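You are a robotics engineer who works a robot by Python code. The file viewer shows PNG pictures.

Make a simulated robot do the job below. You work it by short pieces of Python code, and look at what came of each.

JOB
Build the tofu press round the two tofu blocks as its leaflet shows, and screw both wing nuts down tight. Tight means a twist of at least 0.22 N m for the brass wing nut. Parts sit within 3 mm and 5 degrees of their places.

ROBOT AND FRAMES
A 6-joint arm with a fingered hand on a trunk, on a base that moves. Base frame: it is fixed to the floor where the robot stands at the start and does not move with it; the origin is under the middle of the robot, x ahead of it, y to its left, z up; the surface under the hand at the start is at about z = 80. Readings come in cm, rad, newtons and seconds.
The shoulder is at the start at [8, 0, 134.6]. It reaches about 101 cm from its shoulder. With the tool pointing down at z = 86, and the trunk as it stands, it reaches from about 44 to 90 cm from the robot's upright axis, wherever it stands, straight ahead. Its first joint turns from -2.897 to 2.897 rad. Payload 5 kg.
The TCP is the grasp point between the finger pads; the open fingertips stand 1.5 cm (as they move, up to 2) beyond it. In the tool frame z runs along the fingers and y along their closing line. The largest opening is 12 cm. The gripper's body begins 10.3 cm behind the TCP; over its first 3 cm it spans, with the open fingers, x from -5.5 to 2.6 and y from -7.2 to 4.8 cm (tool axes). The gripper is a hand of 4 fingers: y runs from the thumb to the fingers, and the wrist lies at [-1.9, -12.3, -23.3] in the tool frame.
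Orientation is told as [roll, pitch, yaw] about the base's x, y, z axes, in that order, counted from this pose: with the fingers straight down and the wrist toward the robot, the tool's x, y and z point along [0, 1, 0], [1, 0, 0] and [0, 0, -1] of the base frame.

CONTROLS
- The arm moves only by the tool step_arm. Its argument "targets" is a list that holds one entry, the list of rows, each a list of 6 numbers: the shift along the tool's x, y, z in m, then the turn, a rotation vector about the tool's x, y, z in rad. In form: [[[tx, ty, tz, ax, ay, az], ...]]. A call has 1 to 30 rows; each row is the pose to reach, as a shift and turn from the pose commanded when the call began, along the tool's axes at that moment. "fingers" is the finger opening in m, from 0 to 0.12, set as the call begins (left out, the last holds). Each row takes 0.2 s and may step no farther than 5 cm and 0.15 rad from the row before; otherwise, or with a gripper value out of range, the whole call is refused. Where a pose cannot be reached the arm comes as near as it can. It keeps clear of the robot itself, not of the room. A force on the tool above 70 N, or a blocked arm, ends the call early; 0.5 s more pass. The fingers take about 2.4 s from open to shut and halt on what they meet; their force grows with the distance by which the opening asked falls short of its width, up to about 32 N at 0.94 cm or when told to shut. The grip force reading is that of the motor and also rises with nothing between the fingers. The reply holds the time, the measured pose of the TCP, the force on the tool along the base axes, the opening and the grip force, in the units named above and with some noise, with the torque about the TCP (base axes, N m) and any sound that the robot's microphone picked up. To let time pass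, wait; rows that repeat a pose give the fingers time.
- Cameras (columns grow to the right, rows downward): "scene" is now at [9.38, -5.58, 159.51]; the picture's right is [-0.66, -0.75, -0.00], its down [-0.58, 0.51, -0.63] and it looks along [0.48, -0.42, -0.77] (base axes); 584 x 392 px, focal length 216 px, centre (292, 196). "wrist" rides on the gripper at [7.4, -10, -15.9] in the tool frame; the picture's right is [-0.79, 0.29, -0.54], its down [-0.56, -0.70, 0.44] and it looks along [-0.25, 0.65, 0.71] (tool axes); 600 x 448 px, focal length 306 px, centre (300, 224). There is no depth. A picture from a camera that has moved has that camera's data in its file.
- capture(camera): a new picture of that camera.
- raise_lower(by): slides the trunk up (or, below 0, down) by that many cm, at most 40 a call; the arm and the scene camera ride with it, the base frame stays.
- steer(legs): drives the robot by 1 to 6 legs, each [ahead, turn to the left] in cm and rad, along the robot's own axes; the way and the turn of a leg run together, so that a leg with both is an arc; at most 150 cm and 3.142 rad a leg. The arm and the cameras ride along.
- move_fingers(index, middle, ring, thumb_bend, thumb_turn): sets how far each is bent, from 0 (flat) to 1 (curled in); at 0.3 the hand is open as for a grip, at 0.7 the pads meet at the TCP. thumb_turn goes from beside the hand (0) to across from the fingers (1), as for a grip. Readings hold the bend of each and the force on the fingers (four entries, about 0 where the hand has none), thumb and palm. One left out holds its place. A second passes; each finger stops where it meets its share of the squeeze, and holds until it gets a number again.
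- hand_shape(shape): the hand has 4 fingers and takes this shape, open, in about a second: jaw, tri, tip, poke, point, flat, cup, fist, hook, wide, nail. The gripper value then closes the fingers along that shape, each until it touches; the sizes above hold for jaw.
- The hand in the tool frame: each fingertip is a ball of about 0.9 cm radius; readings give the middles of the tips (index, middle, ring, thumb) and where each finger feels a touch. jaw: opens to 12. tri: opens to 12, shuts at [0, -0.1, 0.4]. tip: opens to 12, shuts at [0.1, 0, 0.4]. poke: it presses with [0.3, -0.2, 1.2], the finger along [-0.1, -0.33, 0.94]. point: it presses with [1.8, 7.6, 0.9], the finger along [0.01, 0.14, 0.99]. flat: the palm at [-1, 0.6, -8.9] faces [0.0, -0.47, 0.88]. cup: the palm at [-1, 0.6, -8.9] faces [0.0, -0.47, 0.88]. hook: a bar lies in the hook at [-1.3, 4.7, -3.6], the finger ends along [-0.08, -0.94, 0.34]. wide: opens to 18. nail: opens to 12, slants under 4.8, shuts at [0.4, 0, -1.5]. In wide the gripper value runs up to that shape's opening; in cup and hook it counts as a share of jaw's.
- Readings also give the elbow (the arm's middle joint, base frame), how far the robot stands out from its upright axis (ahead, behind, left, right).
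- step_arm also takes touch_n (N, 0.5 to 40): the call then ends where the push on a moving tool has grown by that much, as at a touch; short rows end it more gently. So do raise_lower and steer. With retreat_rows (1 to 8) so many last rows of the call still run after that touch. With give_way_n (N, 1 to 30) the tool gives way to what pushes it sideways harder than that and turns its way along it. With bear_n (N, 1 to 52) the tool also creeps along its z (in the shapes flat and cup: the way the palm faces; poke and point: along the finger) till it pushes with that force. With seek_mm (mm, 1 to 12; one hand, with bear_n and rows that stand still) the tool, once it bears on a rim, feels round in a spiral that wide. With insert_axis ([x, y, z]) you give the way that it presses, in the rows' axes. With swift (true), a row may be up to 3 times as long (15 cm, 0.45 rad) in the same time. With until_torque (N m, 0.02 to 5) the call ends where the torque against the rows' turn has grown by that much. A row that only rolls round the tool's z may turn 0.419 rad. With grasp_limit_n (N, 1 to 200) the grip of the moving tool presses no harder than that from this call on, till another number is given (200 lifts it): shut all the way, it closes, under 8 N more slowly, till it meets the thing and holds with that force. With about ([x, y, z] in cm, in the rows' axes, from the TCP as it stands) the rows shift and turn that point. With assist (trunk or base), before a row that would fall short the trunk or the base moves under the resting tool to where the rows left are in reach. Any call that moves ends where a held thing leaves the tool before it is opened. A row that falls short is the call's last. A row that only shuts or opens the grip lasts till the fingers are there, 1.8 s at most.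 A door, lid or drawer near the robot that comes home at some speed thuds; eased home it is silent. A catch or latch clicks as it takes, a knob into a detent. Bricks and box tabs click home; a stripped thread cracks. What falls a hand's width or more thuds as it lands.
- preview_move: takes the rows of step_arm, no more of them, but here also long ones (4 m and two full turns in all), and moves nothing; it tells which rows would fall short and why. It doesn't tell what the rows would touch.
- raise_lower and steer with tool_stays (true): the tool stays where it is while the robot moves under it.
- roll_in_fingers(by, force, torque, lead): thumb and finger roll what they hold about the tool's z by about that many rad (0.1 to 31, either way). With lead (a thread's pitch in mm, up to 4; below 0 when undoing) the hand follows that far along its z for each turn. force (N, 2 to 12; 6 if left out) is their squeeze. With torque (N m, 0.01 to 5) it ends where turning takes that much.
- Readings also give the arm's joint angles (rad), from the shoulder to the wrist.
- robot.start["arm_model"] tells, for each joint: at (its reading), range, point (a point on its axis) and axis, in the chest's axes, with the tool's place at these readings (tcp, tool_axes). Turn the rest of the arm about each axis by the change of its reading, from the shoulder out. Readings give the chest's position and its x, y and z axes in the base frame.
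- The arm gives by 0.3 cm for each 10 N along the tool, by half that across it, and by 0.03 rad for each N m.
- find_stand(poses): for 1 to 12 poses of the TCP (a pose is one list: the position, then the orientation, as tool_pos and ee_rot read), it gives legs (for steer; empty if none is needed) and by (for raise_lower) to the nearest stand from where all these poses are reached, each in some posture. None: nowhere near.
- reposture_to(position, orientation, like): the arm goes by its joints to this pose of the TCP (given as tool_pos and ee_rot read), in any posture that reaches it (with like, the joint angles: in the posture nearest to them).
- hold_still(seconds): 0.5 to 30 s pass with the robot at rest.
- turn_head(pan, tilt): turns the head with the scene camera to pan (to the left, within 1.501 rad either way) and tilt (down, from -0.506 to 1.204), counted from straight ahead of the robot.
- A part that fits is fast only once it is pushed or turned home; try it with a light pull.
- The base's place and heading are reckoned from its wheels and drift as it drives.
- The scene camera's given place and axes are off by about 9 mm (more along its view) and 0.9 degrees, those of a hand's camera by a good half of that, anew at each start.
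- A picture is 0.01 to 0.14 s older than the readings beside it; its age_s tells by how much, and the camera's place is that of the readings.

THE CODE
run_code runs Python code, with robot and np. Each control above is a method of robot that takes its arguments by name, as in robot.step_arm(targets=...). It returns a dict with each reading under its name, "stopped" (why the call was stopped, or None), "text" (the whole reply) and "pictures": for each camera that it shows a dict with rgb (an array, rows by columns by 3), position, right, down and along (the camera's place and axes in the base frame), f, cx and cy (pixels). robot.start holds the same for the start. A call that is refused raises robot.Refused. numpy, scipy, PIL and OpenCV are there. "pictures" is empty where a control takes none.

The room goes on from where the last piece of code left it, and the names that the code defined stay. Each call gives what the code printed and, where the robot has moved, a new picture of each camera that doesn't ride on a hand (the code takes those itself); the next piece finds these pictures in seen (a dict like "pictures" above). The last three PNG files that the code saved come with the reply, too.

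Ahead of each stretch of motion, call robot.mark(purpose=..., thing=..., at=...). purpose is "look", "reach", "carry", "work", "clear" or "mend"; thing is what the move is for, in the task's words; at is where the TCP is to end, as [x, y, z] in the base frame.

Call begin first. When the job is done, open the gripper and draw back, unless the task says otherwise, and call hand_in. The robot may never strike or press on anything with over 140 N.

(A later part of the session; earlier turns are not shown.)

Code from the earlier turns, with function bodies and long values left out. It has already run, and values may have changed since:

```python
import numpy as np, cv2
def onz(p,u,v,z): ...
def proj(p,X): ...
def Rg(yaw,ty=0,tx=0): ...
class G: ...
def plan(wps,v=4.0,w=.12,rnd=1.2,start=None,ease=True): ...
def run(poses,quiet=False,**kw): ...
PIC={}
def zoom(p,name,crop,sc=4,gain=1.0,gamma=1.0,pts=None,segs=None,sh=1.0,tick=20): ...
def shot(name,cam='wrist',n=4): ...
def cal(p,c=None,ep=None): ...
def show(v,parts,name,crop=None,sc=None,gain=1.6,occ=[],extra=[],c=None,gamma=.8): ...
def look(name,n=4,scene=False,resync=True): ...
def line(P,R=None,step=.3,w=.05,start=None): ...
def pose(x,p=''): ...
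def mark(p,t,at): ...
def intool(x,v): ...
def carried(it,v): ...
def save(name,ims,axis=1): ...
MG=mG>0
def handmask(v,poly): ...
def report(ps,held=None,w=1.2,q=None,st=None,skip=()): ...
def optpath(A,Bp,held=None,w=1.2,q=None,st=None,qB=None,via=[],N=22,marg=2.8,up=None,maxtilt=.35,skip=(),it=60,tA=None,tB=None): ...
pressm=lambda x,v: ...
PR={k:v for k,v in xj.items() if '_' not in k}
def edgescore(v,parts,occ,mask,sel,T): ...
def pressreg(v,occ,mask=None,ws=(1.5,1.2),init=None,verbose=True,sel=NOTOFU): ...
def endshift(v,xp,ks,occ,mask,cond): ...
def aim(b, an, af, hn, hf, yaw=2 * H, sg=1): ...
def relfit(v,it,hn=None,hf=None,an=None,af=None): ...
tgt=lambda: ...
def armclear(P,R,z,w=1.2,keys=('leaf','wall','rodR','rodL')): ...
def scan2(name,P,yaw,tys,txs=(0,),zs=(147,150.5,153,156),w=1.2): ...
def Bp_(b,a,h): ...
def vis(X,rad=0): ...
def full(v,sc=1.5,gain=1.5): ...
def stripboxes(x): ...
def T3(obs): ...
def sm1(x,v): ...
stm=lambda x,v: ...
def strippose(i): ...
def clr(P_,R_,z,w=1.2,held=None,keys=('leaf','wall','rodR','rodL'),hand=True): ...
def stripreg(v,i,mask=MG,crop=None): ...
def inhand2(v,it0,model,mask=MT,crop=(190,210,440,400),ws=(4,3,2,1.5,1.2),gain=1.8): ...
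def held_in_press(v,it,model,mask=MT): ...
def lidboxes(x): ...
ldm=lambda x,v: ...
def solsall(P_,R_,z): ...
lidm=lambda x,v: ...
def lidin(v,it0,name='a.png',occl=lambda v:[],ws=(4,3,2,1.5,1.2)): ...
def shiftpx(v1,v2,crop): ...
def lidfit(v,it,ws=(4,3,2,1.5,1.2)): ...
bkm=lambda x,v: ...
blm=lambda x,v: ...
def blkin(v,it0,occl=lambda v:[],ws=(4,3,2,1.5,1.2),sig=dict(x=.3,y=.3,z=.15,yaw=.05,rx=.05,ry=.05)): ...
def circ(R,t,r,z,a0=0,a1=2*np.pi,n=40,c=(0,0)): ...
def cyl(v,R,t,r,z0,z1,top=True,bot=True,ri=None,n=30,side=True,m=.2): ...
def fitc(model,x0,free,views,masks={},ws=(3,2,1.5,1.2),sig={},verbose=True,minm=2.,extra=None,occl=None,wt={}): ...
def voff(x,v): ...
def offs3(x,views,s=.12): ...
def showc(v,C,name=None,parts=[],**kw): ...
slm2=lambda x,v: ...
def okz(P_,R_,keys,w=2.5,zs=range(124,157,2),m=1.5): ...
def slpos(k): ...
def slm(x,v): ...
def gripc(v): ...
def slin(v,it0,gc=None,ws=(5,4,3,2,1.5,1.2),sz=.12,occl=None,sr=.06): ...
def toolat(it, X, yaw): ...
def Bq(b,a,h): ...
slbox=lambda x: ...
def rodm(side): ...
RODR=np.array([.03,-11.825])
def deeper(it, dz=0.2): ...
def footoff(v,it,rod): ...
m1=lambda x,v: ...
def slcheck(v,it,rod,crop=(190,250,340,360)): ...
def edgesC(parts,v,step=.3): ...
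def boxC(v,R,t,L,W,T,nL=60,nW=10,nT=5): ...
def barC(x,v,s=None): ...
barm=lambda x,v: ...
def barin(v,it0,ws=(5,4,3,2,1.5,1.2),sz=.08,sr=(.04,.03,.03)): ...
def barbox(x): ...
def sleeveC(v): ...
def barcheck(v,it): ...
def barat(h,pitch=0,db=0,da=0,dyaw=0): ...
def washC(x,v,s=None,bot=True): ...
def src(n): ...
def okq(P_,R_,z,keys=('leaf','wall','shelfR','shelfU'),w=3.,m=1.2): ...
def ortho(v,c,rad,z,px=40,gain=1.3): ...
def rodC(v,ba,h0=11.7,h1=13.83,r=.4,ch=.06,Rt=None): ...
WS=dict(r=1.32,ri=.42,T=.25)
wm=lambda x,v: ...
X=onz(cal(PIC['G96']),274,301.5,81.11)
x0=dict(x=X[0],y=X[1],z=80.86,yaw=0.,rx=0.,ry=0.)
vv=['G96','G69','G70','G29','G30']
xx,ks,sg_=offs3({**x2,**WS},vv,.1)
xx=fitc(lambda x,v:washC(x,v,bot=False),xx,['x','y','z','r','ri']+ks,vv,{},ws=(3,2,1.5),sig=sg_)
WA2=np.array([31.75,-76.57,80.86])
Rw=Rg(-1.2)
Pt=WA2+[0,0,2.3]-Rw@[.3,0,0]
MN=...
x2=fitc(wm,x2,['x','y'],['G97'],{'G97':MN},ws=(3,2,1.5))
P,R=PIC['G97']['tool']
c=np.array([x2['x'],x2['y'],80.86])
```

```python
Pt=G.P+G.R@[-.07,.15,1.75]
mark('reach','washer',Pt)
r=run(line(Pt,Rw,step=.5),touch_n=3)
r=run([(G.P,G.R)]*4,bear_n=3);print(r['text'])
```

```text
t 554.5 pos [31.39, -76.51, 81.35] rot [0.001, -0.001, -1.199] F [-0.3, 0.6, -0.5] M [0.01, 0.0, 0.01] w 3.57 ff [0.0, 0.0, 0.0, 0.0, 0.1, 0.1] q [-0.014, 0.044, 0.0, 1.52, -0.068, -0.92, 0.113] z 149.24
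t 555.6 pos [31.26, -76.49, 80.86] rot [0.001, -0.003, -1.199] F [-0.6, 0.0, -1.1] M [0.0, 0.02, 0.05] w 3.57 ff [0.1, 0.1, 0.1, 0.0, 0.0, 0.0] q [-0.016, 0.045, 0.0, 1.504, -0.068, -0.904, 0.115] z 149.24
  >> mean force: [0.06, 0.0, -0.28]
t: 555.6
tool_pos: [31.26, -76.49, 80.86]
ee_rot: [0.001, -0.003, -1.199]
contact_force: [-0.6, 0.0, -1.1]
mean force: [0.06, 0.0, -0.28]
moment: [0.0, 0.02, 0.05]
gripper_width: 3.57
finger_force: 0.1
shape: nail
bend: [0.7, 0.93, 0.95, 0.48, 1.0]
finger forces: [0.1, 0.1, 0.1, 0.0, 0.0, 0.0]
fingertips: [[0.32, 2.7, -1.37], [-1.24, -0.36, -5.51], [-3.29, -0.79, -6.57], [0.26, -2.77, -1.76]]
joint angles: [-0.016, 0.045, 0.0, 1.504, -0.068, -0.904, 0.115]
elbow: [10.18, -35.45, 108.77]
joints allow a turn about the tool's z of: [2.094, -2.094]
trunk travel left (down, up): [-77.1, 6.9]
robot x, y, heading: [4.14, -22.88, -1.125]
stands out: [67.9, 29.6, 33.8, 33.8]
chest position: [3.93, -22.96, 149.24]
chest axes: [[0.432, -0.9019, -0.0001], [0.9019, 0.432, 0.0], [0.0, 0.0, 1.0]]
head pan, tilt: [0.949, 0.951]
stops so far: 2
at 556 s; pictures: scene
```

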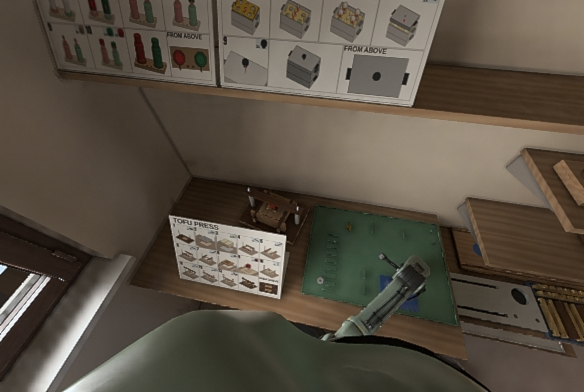

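```python
r=run([(G.P,G.R)]*7,bear_n=3);print(r['text'][:600])
p=shot('G98','wrist',4);p['ep']=G.ep;print(p['tool'][0])
save('a.png',zoom(PIC['G98'],None,(240,190,400,380),5,1.4,.8))
```

```text
t 557.3 pos [31.46, -76.44, 80.18] rot [-0.005, -0.003, -1.201] F [1.0, -0.3, 4.7] M [0.05, 0.03, 0.0] w 3.58 ff [1.1, 0.1, 0.0, 0.1, 2.9, 0.0] q [-0.017, 0.052, 0.0, 1.48, -0.079, -0.89, 0.124] z 149.25
  >> mean force: [-0.01, 0.12, 1.1]
  >> touch: [[0.96, 2.2, -0.59], -, -, [-0.04, -3.87, -0.95]]
t: 557.3
tool_pos: [31.46, -76.44, 80.18]
ee_rot: [-0.005, -0.003, -1.201]
contact_force: [1.0, -0.3, 4.7]
mean force: [-0.01, 0.12, 1.1]
moment: [0.05, 0.03, 0.0]
gripper_width: 3.58
finger_force: 0.0
shape: nail
bend: [0.7, 0.93, 0.95, 0.48, 1.0]
finger forces: [1.1, 0.1, 0.0, 0.1, 2.9, 0.0]
fingertips: [[0.31, 2.76, -1.57], [-1.24, -0.36, -5.51], [-3.29, -0.79, -6.57], [0.26, -2.77, -1.76]]
touch: [[0.96, 2.2, -0.59], -, -, [-0.04, -3.87, -0.95]]
joint angles: [-0.017, 0.052, 0.0, 1.48, -0.079, -0.89, 0.124]
elbow: [9.96, -35.3, 108.48]
joints allow a turn about the tool's z of: [2.094, -2.
[ 31.44 -76.59  80.33]
at 557 s; pictures: scene, a.png
```

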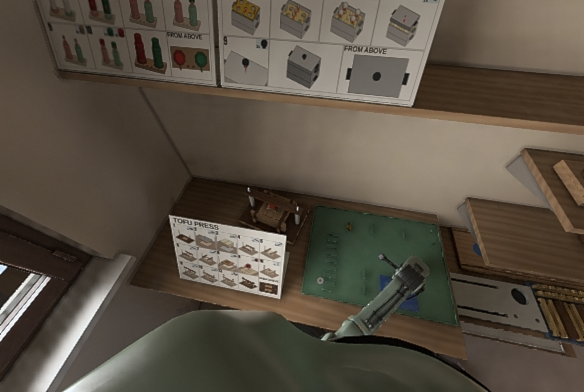

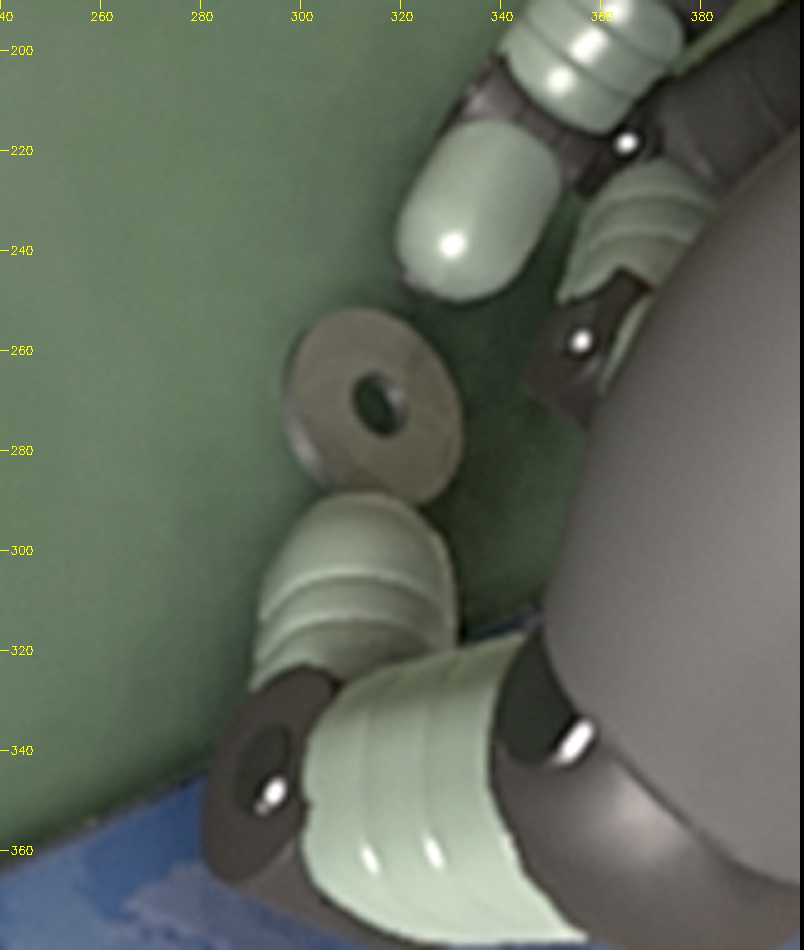

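```python
mark('reach','washer',G.P)
r=run([(G.P,G.R)]*8,bear_n=3,fingers=0.,grasp_limit_n=5);print(r['text'][:600])
p=shot('G99','wrist',4);p['ep']=G.ep;print(p['tool'][0])
save('a.png',zoom(PIC['G99'],None,(260,210,380,340),7,1.4,.8))
```

```text
t 559.4 pos [31.36, -76.41, 80.12] rot [-0.007, -0.001, -1.201] F [0.1, 0.6, 4.0] M [0.01, -0.03, -0.02] w 1.94 ff [6.7, 0.0, 0.0, 0.0, 5.3, 0.0] q [-0.019, 0.049, 0.0, 1.482, -0.079, -0.888, 0.122] z 149.25
  >> mean force: [0.05, -0.1, 3.2]
  >> touch: [[0.5, 1.21, -0.71], -, -, [0.42, -1.47, -0.84]]
t: 559.4
tool_pos: [31.36, -76.41, 80.12]
ee_rot: [-0.007, -0.001, -1.201]
contact_force: [0.1, 0.6, 4.0]
mean force: [0.05, -0.1, 3.2]
moment: [0.01, -0.03, -0.02]
gripper_width: 1.94
finger_force: 5.1
shape: nail
bend: [0.73, 0.99, 1.0, 0.48, 1.0]
finger forces: [6.7, 0.0, 0.0, 0.0, 5.3, 0.0]
fingertips: [[0.42, 1.76, -1.47], [-1.25, -0.42, -6.63], [-3.25, -0.65, -7.52], [0.28, -2.08, -1.59]]
touch: [[0.5, 1.21, -0.71], -, -, [0.42, -1.47, -0.84]]
joint angles: [-0.019, 0.049, 0.0, 1.482, -0.079, -0.888, 0.122]
elbow: [9.99, -35.65, 108.8]
joints allow a turn about the tool's z of: [2.094, -
[ 31.32 -76.54  80.12]
at 559 s; pictures: scene, a.png
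```

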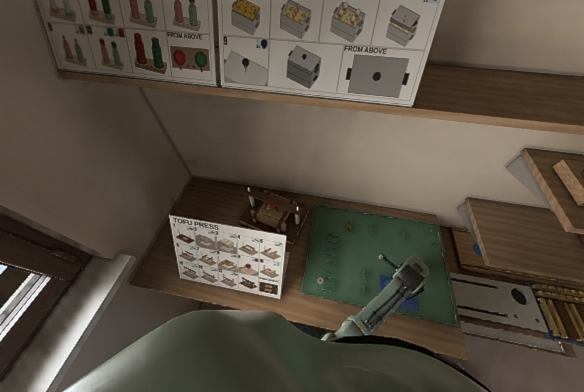

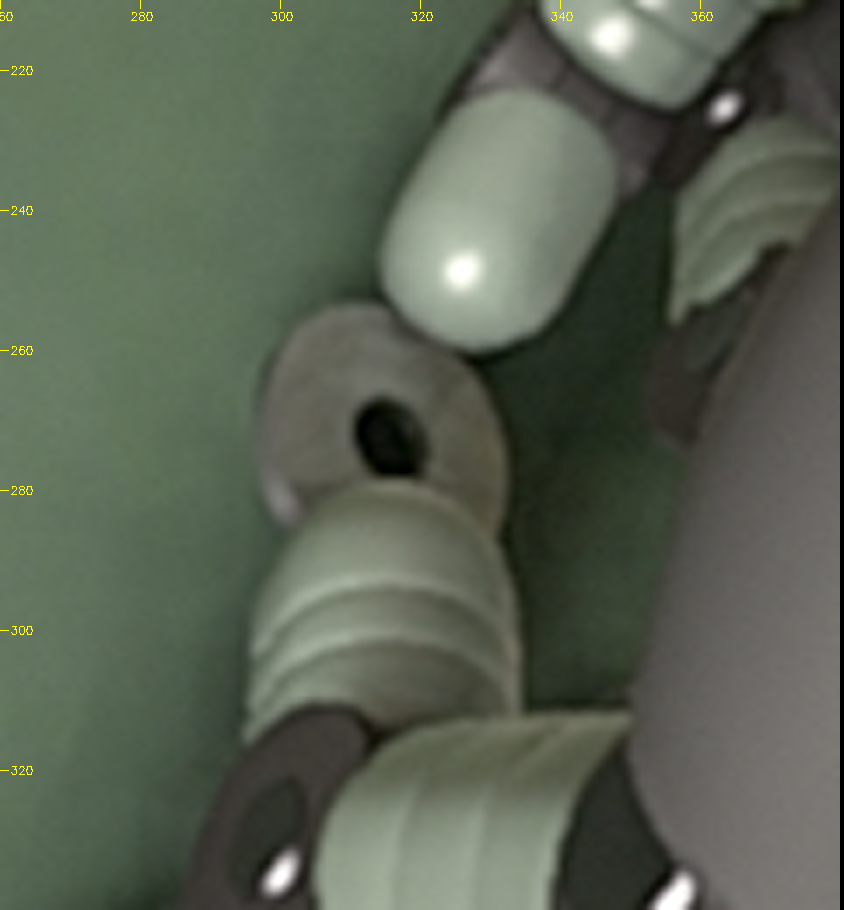

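```python
G.P=PIC['G99']['tool'][0].copy()
mark('carry','washer',G.P+[0,0,4])
r=run(line(G.P+[0,0,4],None,step=.8));print(r['text'][:520])
look('G100');save('a.png',zoom(PIC['G100'],None,(260,210,380,340),7,1.4,.8))
```

```text
t 560.9 pos [31.34, -76.53, 84.05] rot [-0.007, -0.001, -1.201] F [-0.2, -0.7, 1.0] M [0.01, 0.01, -0.04] w 1.88 ff [3.8, 0.1, 0.0, 0.0, 3.6, 0.0] q [-0.019, 0.042, 0.0, 1.606, -0.073, -1.005, 0.112] z 149.24
  >> touch: [[0.32, 1.06, -0.71], -, -, [0.37, -1.48, -0.73]]
t: 560.9
tool_pos: [31.34, -76.53, 84.05]
ee_rot: [-0.007, -0.001, -1.201]
contact_force: [-0.2, -0.7, 1.0]
moment: [0.01, 0.01, -0.04]
gripper_width: 1.88
finger_force: 4.6
shape: nail
bend: [0.73, 1.0, 1.0, 0.48, 1.0]
finger forces: [3.8, 0.1, 0.0, 0.0, 3.6, 0.0]
fingertips: [[0.4, 1.71, -1.48], [-1.18, -0.28, -6.68], [-3.29, -0.69, -7.64], [0.28, -2.08, -1.59]]
touch: [[0.32, 1.06, -0.71], -, -, [0.37, -1.48, -0.73]]
joint angles: [-0.019, 0.042, 0.0, 1.606, -0.073, -1.005, 0.112]
elbow: [10.1, -35.16, 108.66]
j
G100 cam [ 31.41 -76.48  84.08] [-0.0039, 0.0033, -1.1995] read [31.33, -76.52, 84.05] [-0.007, -0.001, -1.201] w 1.88 tips [[0.4, 1.71, -1.48], [-1.18, -0.28, -6.68], [-3.29, -0.69, -7.64], [0.28, -2.08, -1.59]] ff [3.7, 0.1, 0.0, 0.0, 3.7, 0.0] meanF [-0.2, -0.37, -0.37] M [-0.01, 0.01, -0.01]
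at 561 s; pictures: scene, a.png
```

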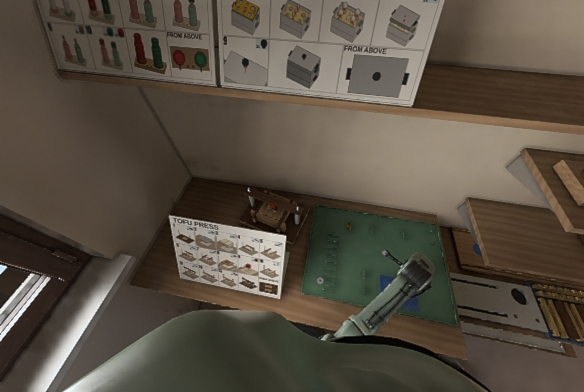

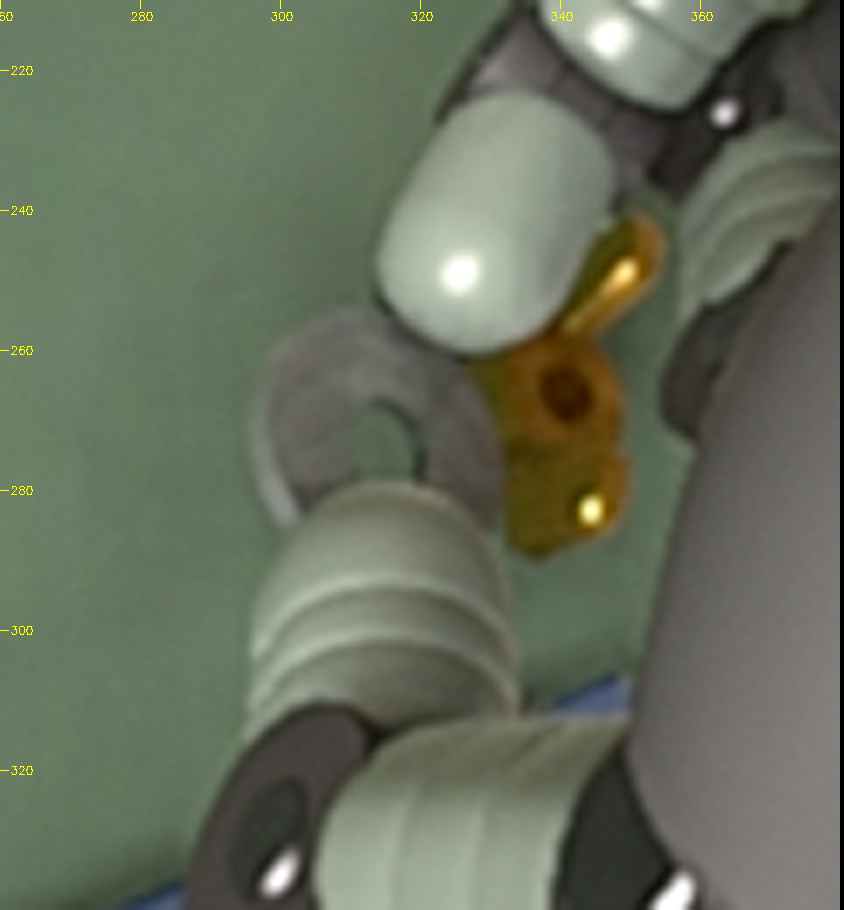

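```python
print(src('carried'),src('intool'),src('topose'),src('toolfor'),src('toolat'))
MW=handmask('G100',[(293,318),(296,296),(301,284),(308,279),(316,277),(326,279),(333,286),(337,305),(360,305),(360,262),(335,262),(328,262),(320,260),(313,254),(312,244),(322,222),(400,120),(600,100),(600,448),(330,448),(330,388),(278,368),(280,335)])
itW=(np.diag([1.,-1,-1]),np.array([.35,-.21,-.6]))
def washin(v,it,sz=.05,sr=.15,mask=None,ws=(3,2,1.5,1.2)):
    x0=carried(it,v);x=fitc(lambda x,v:washC(x,v,WS,bot=False),x0,['x','y','z','rx','ry'],[v],{v:MW if mask is None else mask},ws=ws,sig=dict(x=.3,y=.3,z=sz,rx=sr,ry=sr))
    i2=intool(x,v);print('in hand t',i2[1],'normal',i2[0][:,2]);return x,i2
x,itW=washin('G100',itW)
save('a.png',showc('G100',washC(x,'G100',WS),sc=12))
```

```text
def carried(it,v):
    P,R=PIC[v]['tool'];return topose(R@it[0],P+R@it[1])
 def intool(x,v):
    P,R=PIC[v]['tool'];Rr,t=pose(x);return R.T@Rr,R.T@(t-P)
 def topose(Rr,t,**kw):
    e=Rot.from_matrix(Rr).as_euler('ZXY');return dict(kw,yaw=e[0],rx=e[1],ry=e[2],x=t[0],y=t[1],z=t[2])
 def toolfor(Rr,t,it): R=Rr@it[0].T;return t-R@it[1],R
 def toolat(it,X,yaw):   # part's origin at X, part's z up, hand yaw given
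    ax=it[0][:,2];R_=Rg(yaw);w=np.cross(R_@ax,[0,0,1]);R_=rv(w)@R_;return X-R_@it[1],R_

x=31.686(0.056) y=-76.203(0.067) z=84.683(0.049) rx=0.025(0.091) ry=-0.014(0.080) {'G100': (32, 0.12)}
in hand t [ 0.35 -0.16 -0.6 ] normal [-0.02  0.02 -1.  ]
at 561 s; pictures: a.png
```

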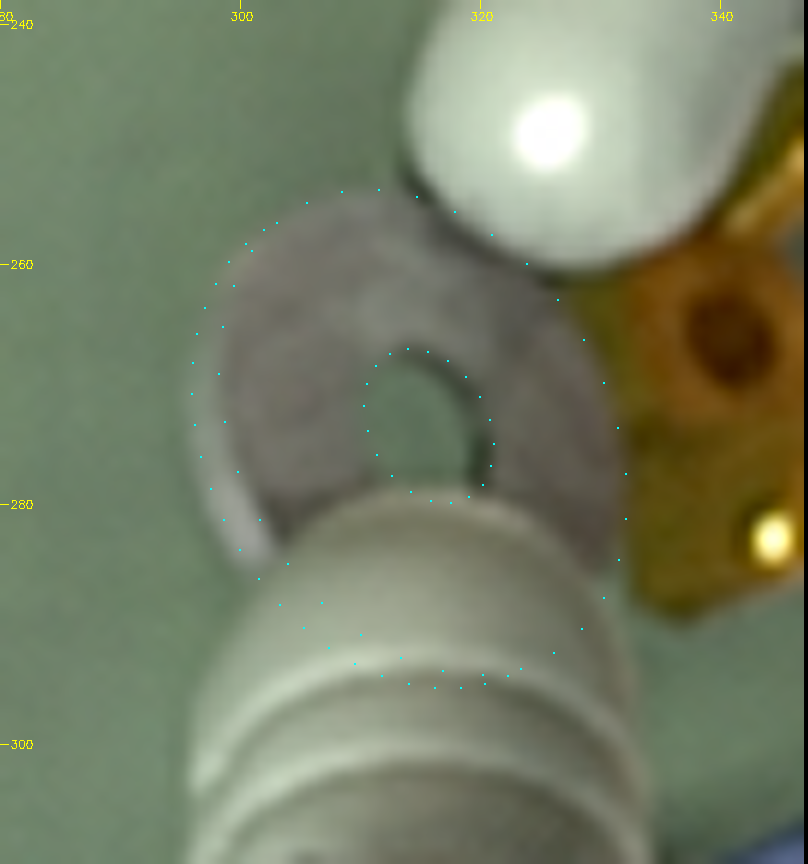

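```python
WS['T']=.28;itW=(np.diag([1.,-1,-1]),np.array([.35,-.16,-.59]))
cam=cal(PIC['G100']);P,R=PIC['G100']['tool']
for dz in (0,.5,1,1.5,2,2.5,3,4): print(dz,proj(cam,P+R@(itW[1]+[0,0,dz])).round(1))
G.reg=pose(PR)
HB=toolat(itW,Bq(*RODR,13.83+2.8),-1.2)
ps=optpath((G.P,G.R),HB,None,2.,N=18,marg=3.0,up=np.array([0,0,-1.]),maxtilt=.1)
path=plan(ps[1:],v=3.2,w=.1,rnd=1.2)
print(report(path,None,2.));print(np.round([p[0] for p in path],1))
```

```text
0 [313.3 274.8]
0.5 [308.9 277.3]
1 [304.6 279.7]
1.5 [300.4 282. ]
2 [296.4 284.2]
2.5 [292.6 286.4]
3 [288.8 288.5]
4 [281.7 292.5]
opt cost 19.7 pen 0.04
rows 18 mdq 0.08 q4min 1.62 |q6|max 1.74 {'desk': '1.5(row0,hand6)', 'rodR': '1.1(row16,hand0)', 'bar': '2.9(row15,hand0)'} qend [-1.17  0.27  0.    1.74 -0.62 -1.74  1.06]
True
[[ 31.8 -76.   84.3]
 [ 33.  -74.5  85.1]
 [ 34.8 -72.3  86.2]
 [ 36.6 -70.   87.4]
 [ 38.5 -67.6  88.6]
 [ 40.4 -65.2  89.7]
 [ 42.2 -62.8  90.9]
 [ 44.1 -60.4  92. ]
 [ 45.9 -58.1  93.1]
 [ 47.7 -55.7  94.1]
 [ 49.6 -53.2  95.1]
 [ 51.5 -50.8  96. ]
 [ 53.4 -48.3  96.9]
 [ 55.3 -45.8  97.6]
 [ 57.2 -43.2  98.2]
 [ 59.1 -40.8  98.6]
 [ 60.3 -39.2  98.7]
 [ 60.8 -38.7  98.8]]
at 561 s; pictures: none, as the robot has not moved
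```

```python
mark('carry','washer',toolat(itW,Bq(*RODR,11.5),-1.2)[0])
r=run(path)
look('G101');save('a.png',full('G101',2));save('b.png',zoom(PIC['G101'],None,(230,220,370,360),7,1.5,.8))
```

```text
t 565.4 pos [60.67, -38.76, 98.64] rot [0.0, -0.008, -1.206] F [0.3, 0.9, 0.3] M [0.0, -0.01, -0.05] w 1.87 ff [3.5, 0.0, 0.0, 0.0, 3.3, 0.1] q [-1.173, 0.272, 0.0, 1.735, -0.625, -1.737, 1.061] z 149.24
  >> touch: [[0.23, 1.09, -0.75], -, -, [0.37, -1.44, -0.68]]
G101 cam [ 60.7  -38.96  98.64] [0.0017, -0.0033, -1.2062] read [60.68, -38.75, 98.62] [0.002, -0.008, -1.206] w 1.87 tips [[0.4, 1.71, -1.48], [-1.18, -0.28, -6.68], [-3.29, -0.69, -7.64], [0.28, -2.08, -1.59]] ff [3.5, 0.1, 0.0, 0.0, 3.4, 0.0] meanF [0.2, 0.14, 0.13] M [0.0, 0.02, -0.01]
at 566 s; pictures: scene, a.png, b.png
```

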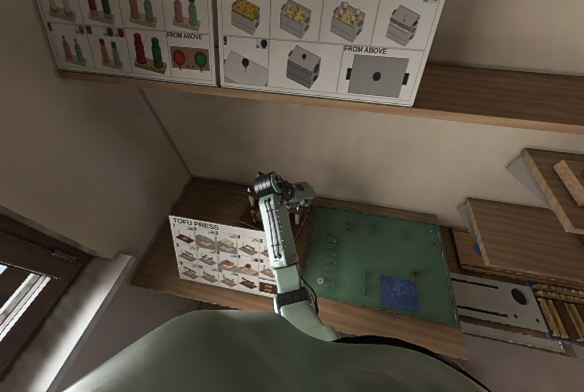

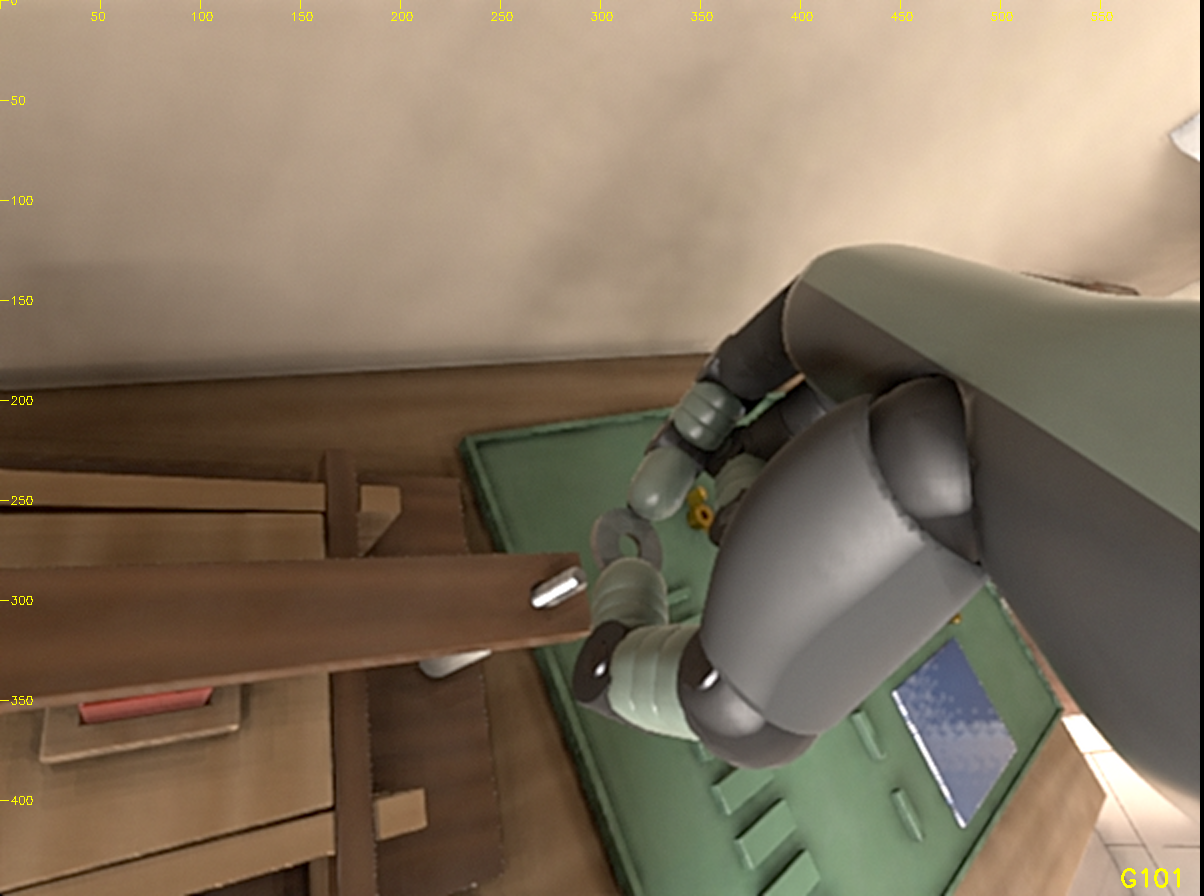

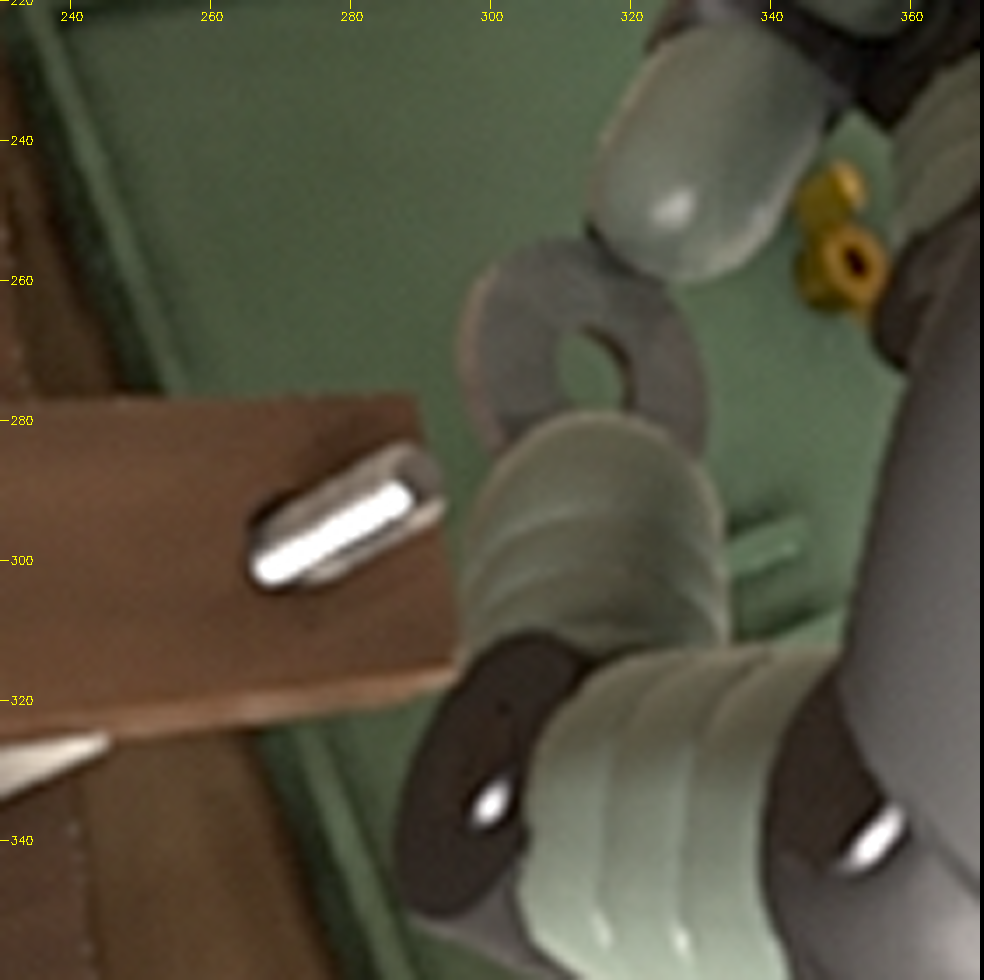

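```python
MNH=MG|MW|handmask('G101',[(293,250),(335,250),(335,300),(293,300)])|handmask('G101',[(310,260),(320,215),(395,130),(400,200),(350,270)])
x,itW=washin('G101',itW,sz=.03,sr=.05)
xp=pressreg('G101',[],MNH);print(G.regoff)
def rodm(x,v): return rodC(v,(0,0),h0=-2.1,h1=0,Rt=(np.eye(3),np.array([x['x'],x['y'],x['z']])+voff(x,v)))
T=Bq(*RODR,13.83);xr=fitc(rodm,dict(x=T[0],y=T[1],z=T[2]),['x','y'],['G101'],{'G101':MNH},ws=(2,1.5,1.2))
print('pred',T,'washer',pose(x)[1],'nominal',pose(PR)[1]+pose(PR)[0]@[*RODR,13.83])
save('a.png',showc('G101',np.vstack([washC(x,'G101',WS),rodm(xr,'G101')]),crop=(255,245,340,315),sc=13))
show('G101',pressm(xp,'G101'),'b.png',crop=(0,200,330,448),gain=1.6)
```

```text
x=60.993(0.073) y=-38.666(0.068) z=99.228(0.030) rx=0.003(0.047) ry=-0.008(0.047) {'G101': (32, 0.35)}
in hand t [ 0.38 -0.17 -0.59] normal [-0.01  0.01 -1.  ]
G101_x=-0.011(0.022) G101_y=-0.138(0.029) G101_z=0.099(0.044) G101_i=0.002(0.002) G101_j=0.002(0.002) G101_k=0.001(0.001) {'G101': (1064, 0.38)}
[-0.01 -0.14  0.1 ]
x=61.036(0.061) y=-38.379(0.145) {'G101': (22, 0.15)}
pred [ 61.03 -38.56  96.66] washer [ 60.99 -38.67  99.23] nominal [ 61.04 -38.42  96.57]
at 566 s; pictures: a.png, b.png
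```

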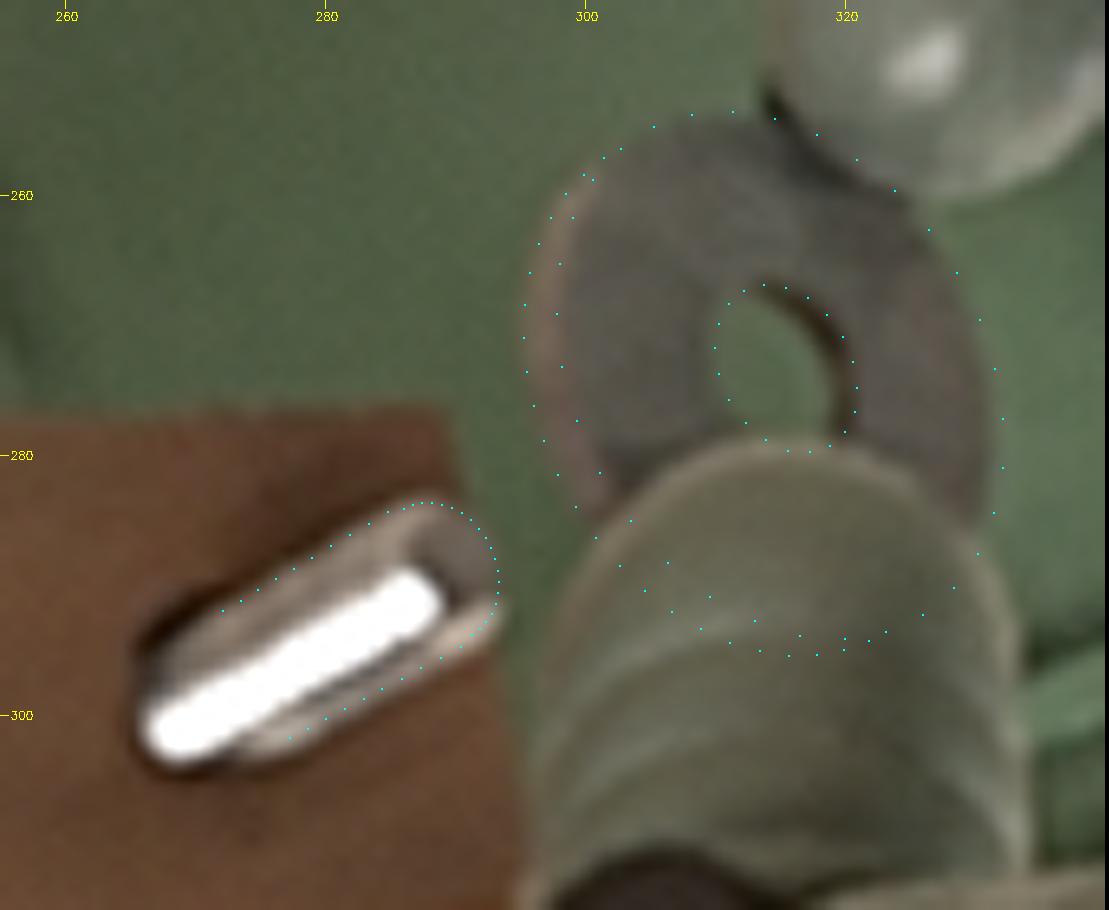

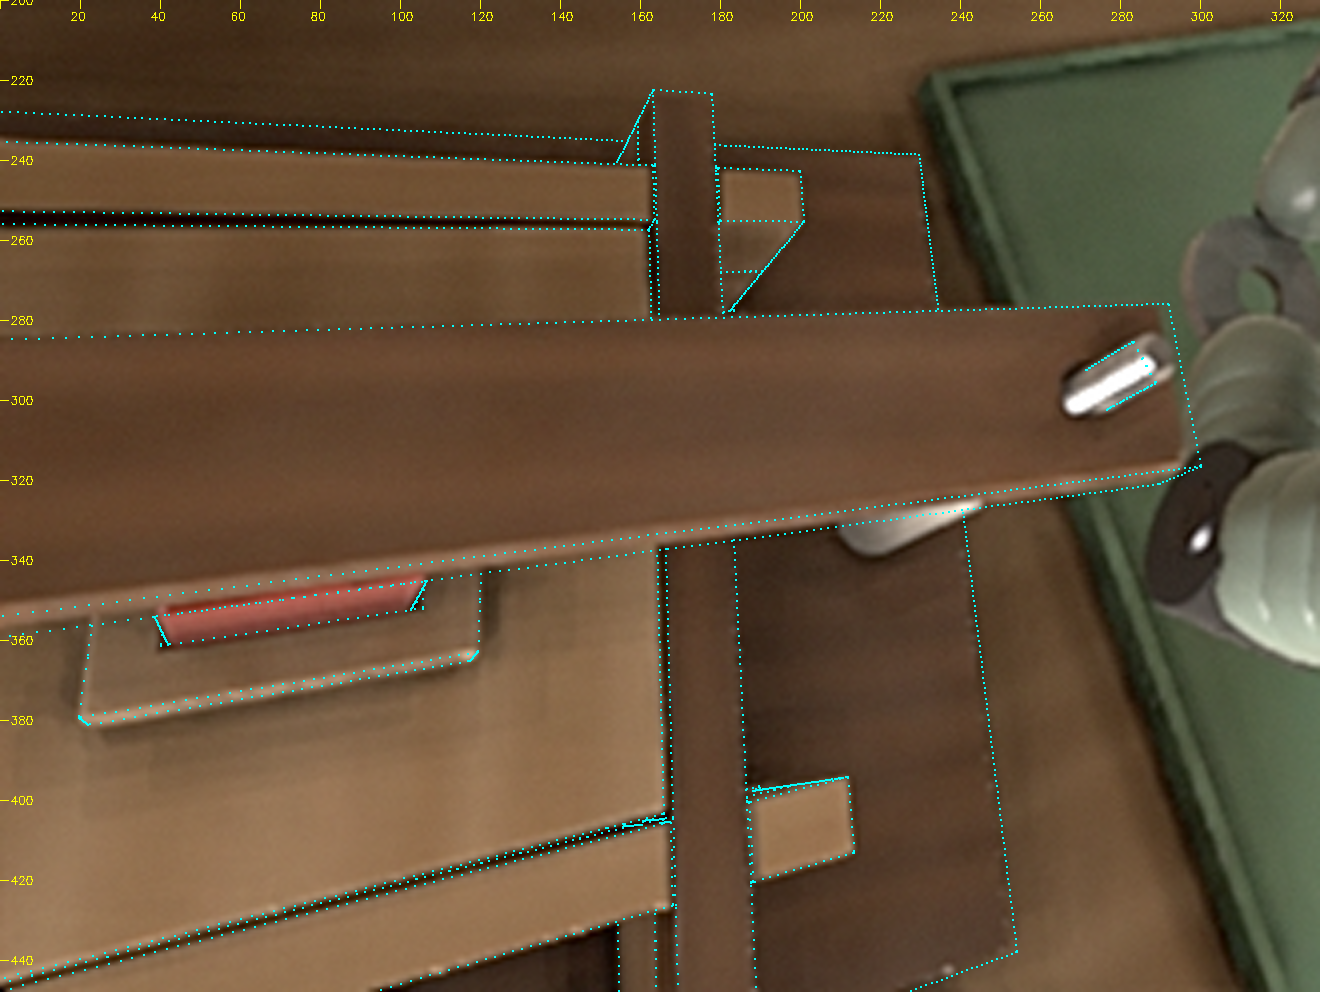

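```python
Pt=G.P+[.04,.2,97.0-99.23]
r=run(plan([(G.P+[.04,.2,-.8],G.R),(Pt,G.R)],v=.6,rnd=.8))
look('G102')
def washcheck(v,it,ba,mask=None):
    global xp
    x,i2=washin(v,it,sz=.03,sr=.05);xp=pressreg(v,[],MNH if mask is None else mask)
    T=Bq(*ba,13.83);print('washer',pose(x)[1],'rod(reg)',T,'diff',pose(x)[1]-T,'regoff',G.regoff)
    xr=dict(x=T[0],y=T[1],z=T[2]);xr2=fitc(rodm,xr,['x','y'],[v],{v:MNH},ws=(1.5,1.2),sig=dict(x=.1,y=.1))
    save('a.png',showc(v,np.vstack([washC(x,v,WS),rodm(xr,v)]),crop=(265,240,345,310),sc=13));return x,i2
x,itW=washcheck('G102',itW,RODR)
```

```text
t 567.2 pos [60.97, -38.46, 96.43] rot [0.002, -0.008, -1.206] F [0.2, 1.3, -0.2] M [0.01, 0.01, -0.03] w 1.87 ff [3.5, 0.1, 0.0, 0.0, 3.5, 0.0] q [-1.178, 0.26, 0.0, 1.684, -0.62, -1.686, 1.105] z 149.25
  >> touch: [[0.29, 1.08, -0.74], -, -, [0.54, -1.45, -0.75]]
G102 cam [ 60.72 -38.62  96.38] [0.0027, -0.0039, -1.2051] read [60.95, -38.46, 96.43] [0.002, -0.008, -1.206] w 1.87 tips [[0.4, 1.71, -1.48], [-1.18, -0.28, -6.68], [-3.29, -0.69, -7.64], [0.28, -2.08, -1.59]] ff [3.5, 0.1, 0.0, 0.1, 3.5, 0.0] meanF [-0.29, -0.27, -0.26] M [0.01, 0.03, 0.0]
x=60.993(0.068) y=-38.310(0.070) z=96.967(0.030) rx=0.007(0.047) ry=-0.015(0.047) {'G102': (31, 0.34)}
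in hand t [ 0.36 -0.19 -0.59] normal [-0.01  0.01 -1.  ]
G102_x=-0.119(0.021) G102_y=-0.011(0.022) G102_z=0.055(0.036) G102_i=0.003(0.002) G102_j=0.001(0.002) G102_k=-0.000(0.001) {'G102': (973, 0.37)}
washer [ 60.99 -38.31  96.97] rod(reg) [ 60.92 -38.43  96.62] diff [0.07 0.12 0.35] regoff [-0.12 -0.01  0.06]
Traceback (most recent call last):
  File "code310", line 10, in <module>
    x,itW=washcheck('G102',itW,RODR)
          ~~~~~~~~~^^^^^^^^^^^^^^^^^
  File "code310", line 8, in washcheck
    xr=dict(x=T[0],y=T[1],z=T[2]);xr2=fitc(rodm,xr,['x','y'],[v],{v:MNH},ws=(1.5,1.2),sig=dict(x=.1,y=.1))
                                      ~~~~^^^^^^^^^^^^^^^^^^^^^^^^^^^^^^^^^^^^^^^^^^^^^^^^^^^^^^^^^^^^^^^^
  File "code250", line 32, in fitc
    r=least_squares(res_,[x[k] for k in free],max_nfev=30,x_scale=[sg[k] for k in free]);rr=res_(r.x,True);x.update(zip(free,r.x))
  File "code250", line 30, in res_
    e=np.concatenate(o);e=.5*np.sign(e)*fs*np.sqrt(np.log1p((e/fs)**2))
ValueError: need at least one array to concatenate
at 568 s; pictures: scene
```

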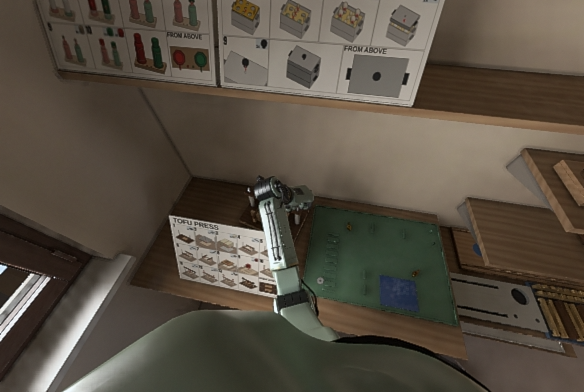

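```python
def washcheck(v,it,ba,mask=None):
    global xp
    x,i2=washin(v,it,sz=.03,sr=.05);xp=pressreg(v,[],MNH if mask is None else mask)
    T=Bq(*ba,13.83);print('washer',pose(x)[1],'rod(reg)',T,'diff',pose(x)[1]-T,'regoff',G.regoff)
    xr=dict(x=T[0],y=T[1],z=T[2])
    save('a.png',[showc(v,np.vstack([washC(x,v,WS),rodm(xr,v)]),crop=(275,245,340,310),sc=12),zoom(PIC[v],None,(275,245,340,310),12,1.6,.8)]);return x,i2
x,itW=washcheck('G102',itW,RODR)
```

```text
x=60.993(0.068) y=-38.310(0.070) z=96.967(0.030) rx=0.007(0.047) ry=-0.015(0.047) {'G102': (31, 0.34)}
in hand t [ 0.36 -0.19 -0.59] normal [-0.01  0.01 -1.  ]
G102_x=-0.119(0.021) G102_y=-0.011(0.022) G102_z=0.055(0.036) G102_i=0.003(0.002) G102_j=0.001(0.002) G102_k=-0.000(0.001) {'G102': (973, 0.37)}
washer [ 60.99 -38.31  96.97] rod(reg) [ 60.92 -38.43  96.62] diff [0.07 0.12 0.35] regoff [-0.12 -0.01  0.06]
at 568 s; pictures: a.png
```

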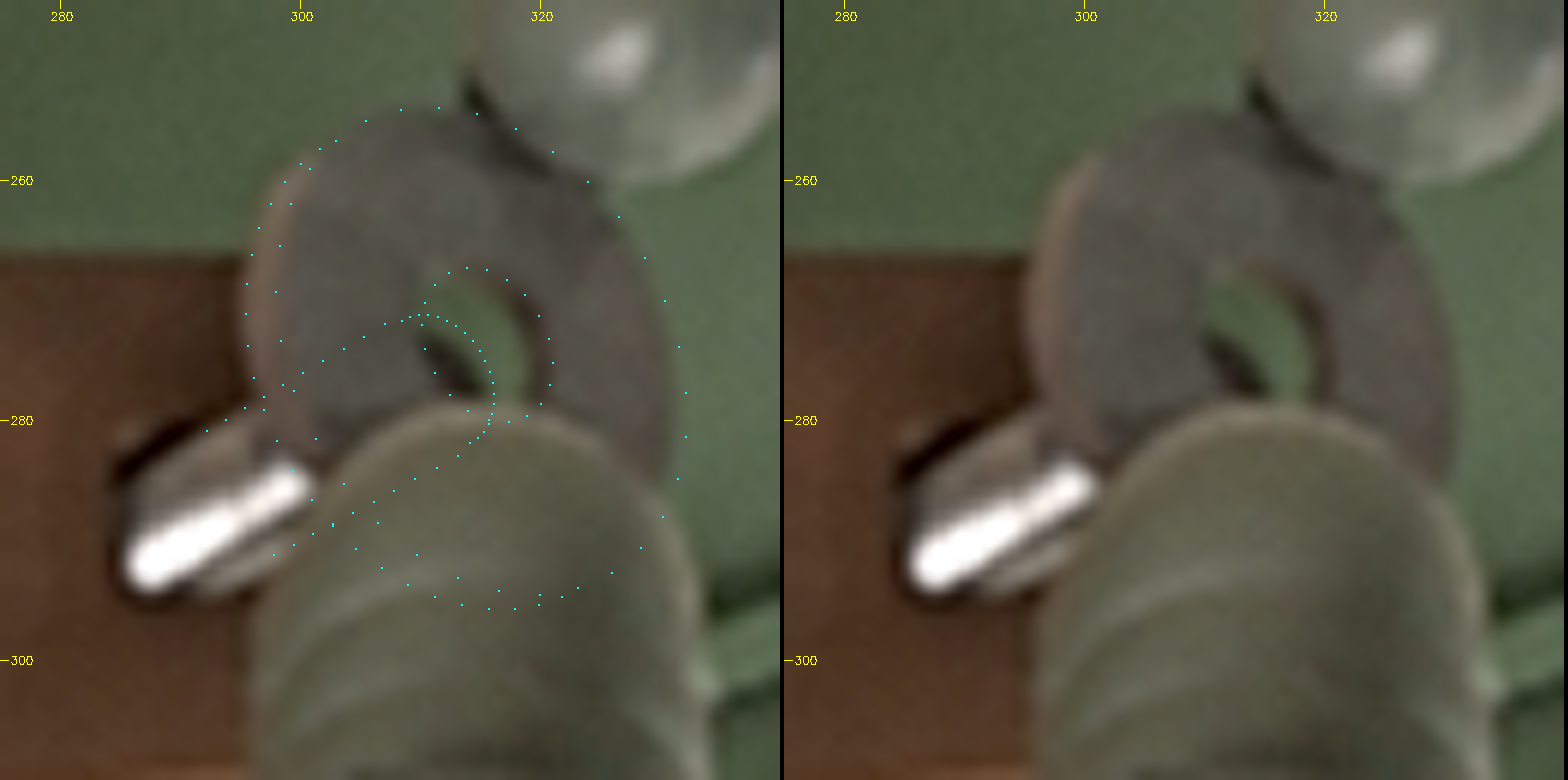

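```python
P0=G.P.copy();d=np.array([-.06,-.04,0])
zs=np.r_[-np.arange(.1,1.05,.1),-np.arange(1.3,2.5,.3),-np.arange(2.5,3.05,.1)]
r=run([(P0+d+[0,0,z],G.R) for z in zs],touch_n=1.6);print(r['stopped'])
look('G103');x,it2=washcheck('G103',itW,RODR)
```

```text
t 571.6 pos [60.65, -38.52, 93.97] rot [0.002, -0.008, -1.205] F [-1.0, 0.1, 0.6] M [-0.01, -0.03, 0.0] w 1.87 ff [4.2, 0.0, 0.0, 0.1, 4.2, 0.0] q [-1.176, 0.243, 0.0, 1.632, -0.616, -1.628, 1.141] z 149.24
  >> touch: [[0.46, 1.12, -0.67], -, -, [0.38, -1.51, -0.69]]
  >> stopped in row 17: the force on the tool changed by as much as was asked; the commanded pose now lies on the row's line, as far along as the tool got
stopped in row 17: the force on the tool changed by as much as was asked; the commanded pose now lies on the row's line, as far along as the tool got
G103 cam [ 60.86 -38.81  93.88] [0.0029, -0.0045, -1.2041] read [60.65, -38.52, 93.96] [0.002, -0.008, -1.205] w 1.87 tips [[0.47, 1.7, -1.44], [-1.18, -0.28, -6.68], [-3.29, -0.69, -7.64], [0.28, -2.08, -1.59]] ff [4.2, 0.0, 0.1, 0.1, 4.4, 0.0] meanF [-1.66, -0.3, 0.08] M [0.0, -0.04, 0.0]
x=61.206(0.062) y=-38.502(0.079) z=94.472(0.030) rx=0.004(0.047) ry=-0.014(0.045) {'G103': (28, 0.36)}
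in hand t [ 0.43 -0.16 -0.59] normal [-0.01  0.01 -1.  ]
G103_x=0.072(0.019) G103_y=-0.141(0.019) G103_z=0.030(0.034) G103_i=0.004(0.002) G103_j=0.002(0.002) G103_k=0.000(0.002) {'G103': (946, 0.39)}
washer [ 61.21 -38.5   94.47] rod(reg) [ 61.12 -38.57  96.6 ] diff [ 0.09  0.07 -2.12] regoff [ 0.07 -0.14  0.03]
at 572 s; pictures: scene, a.png
```

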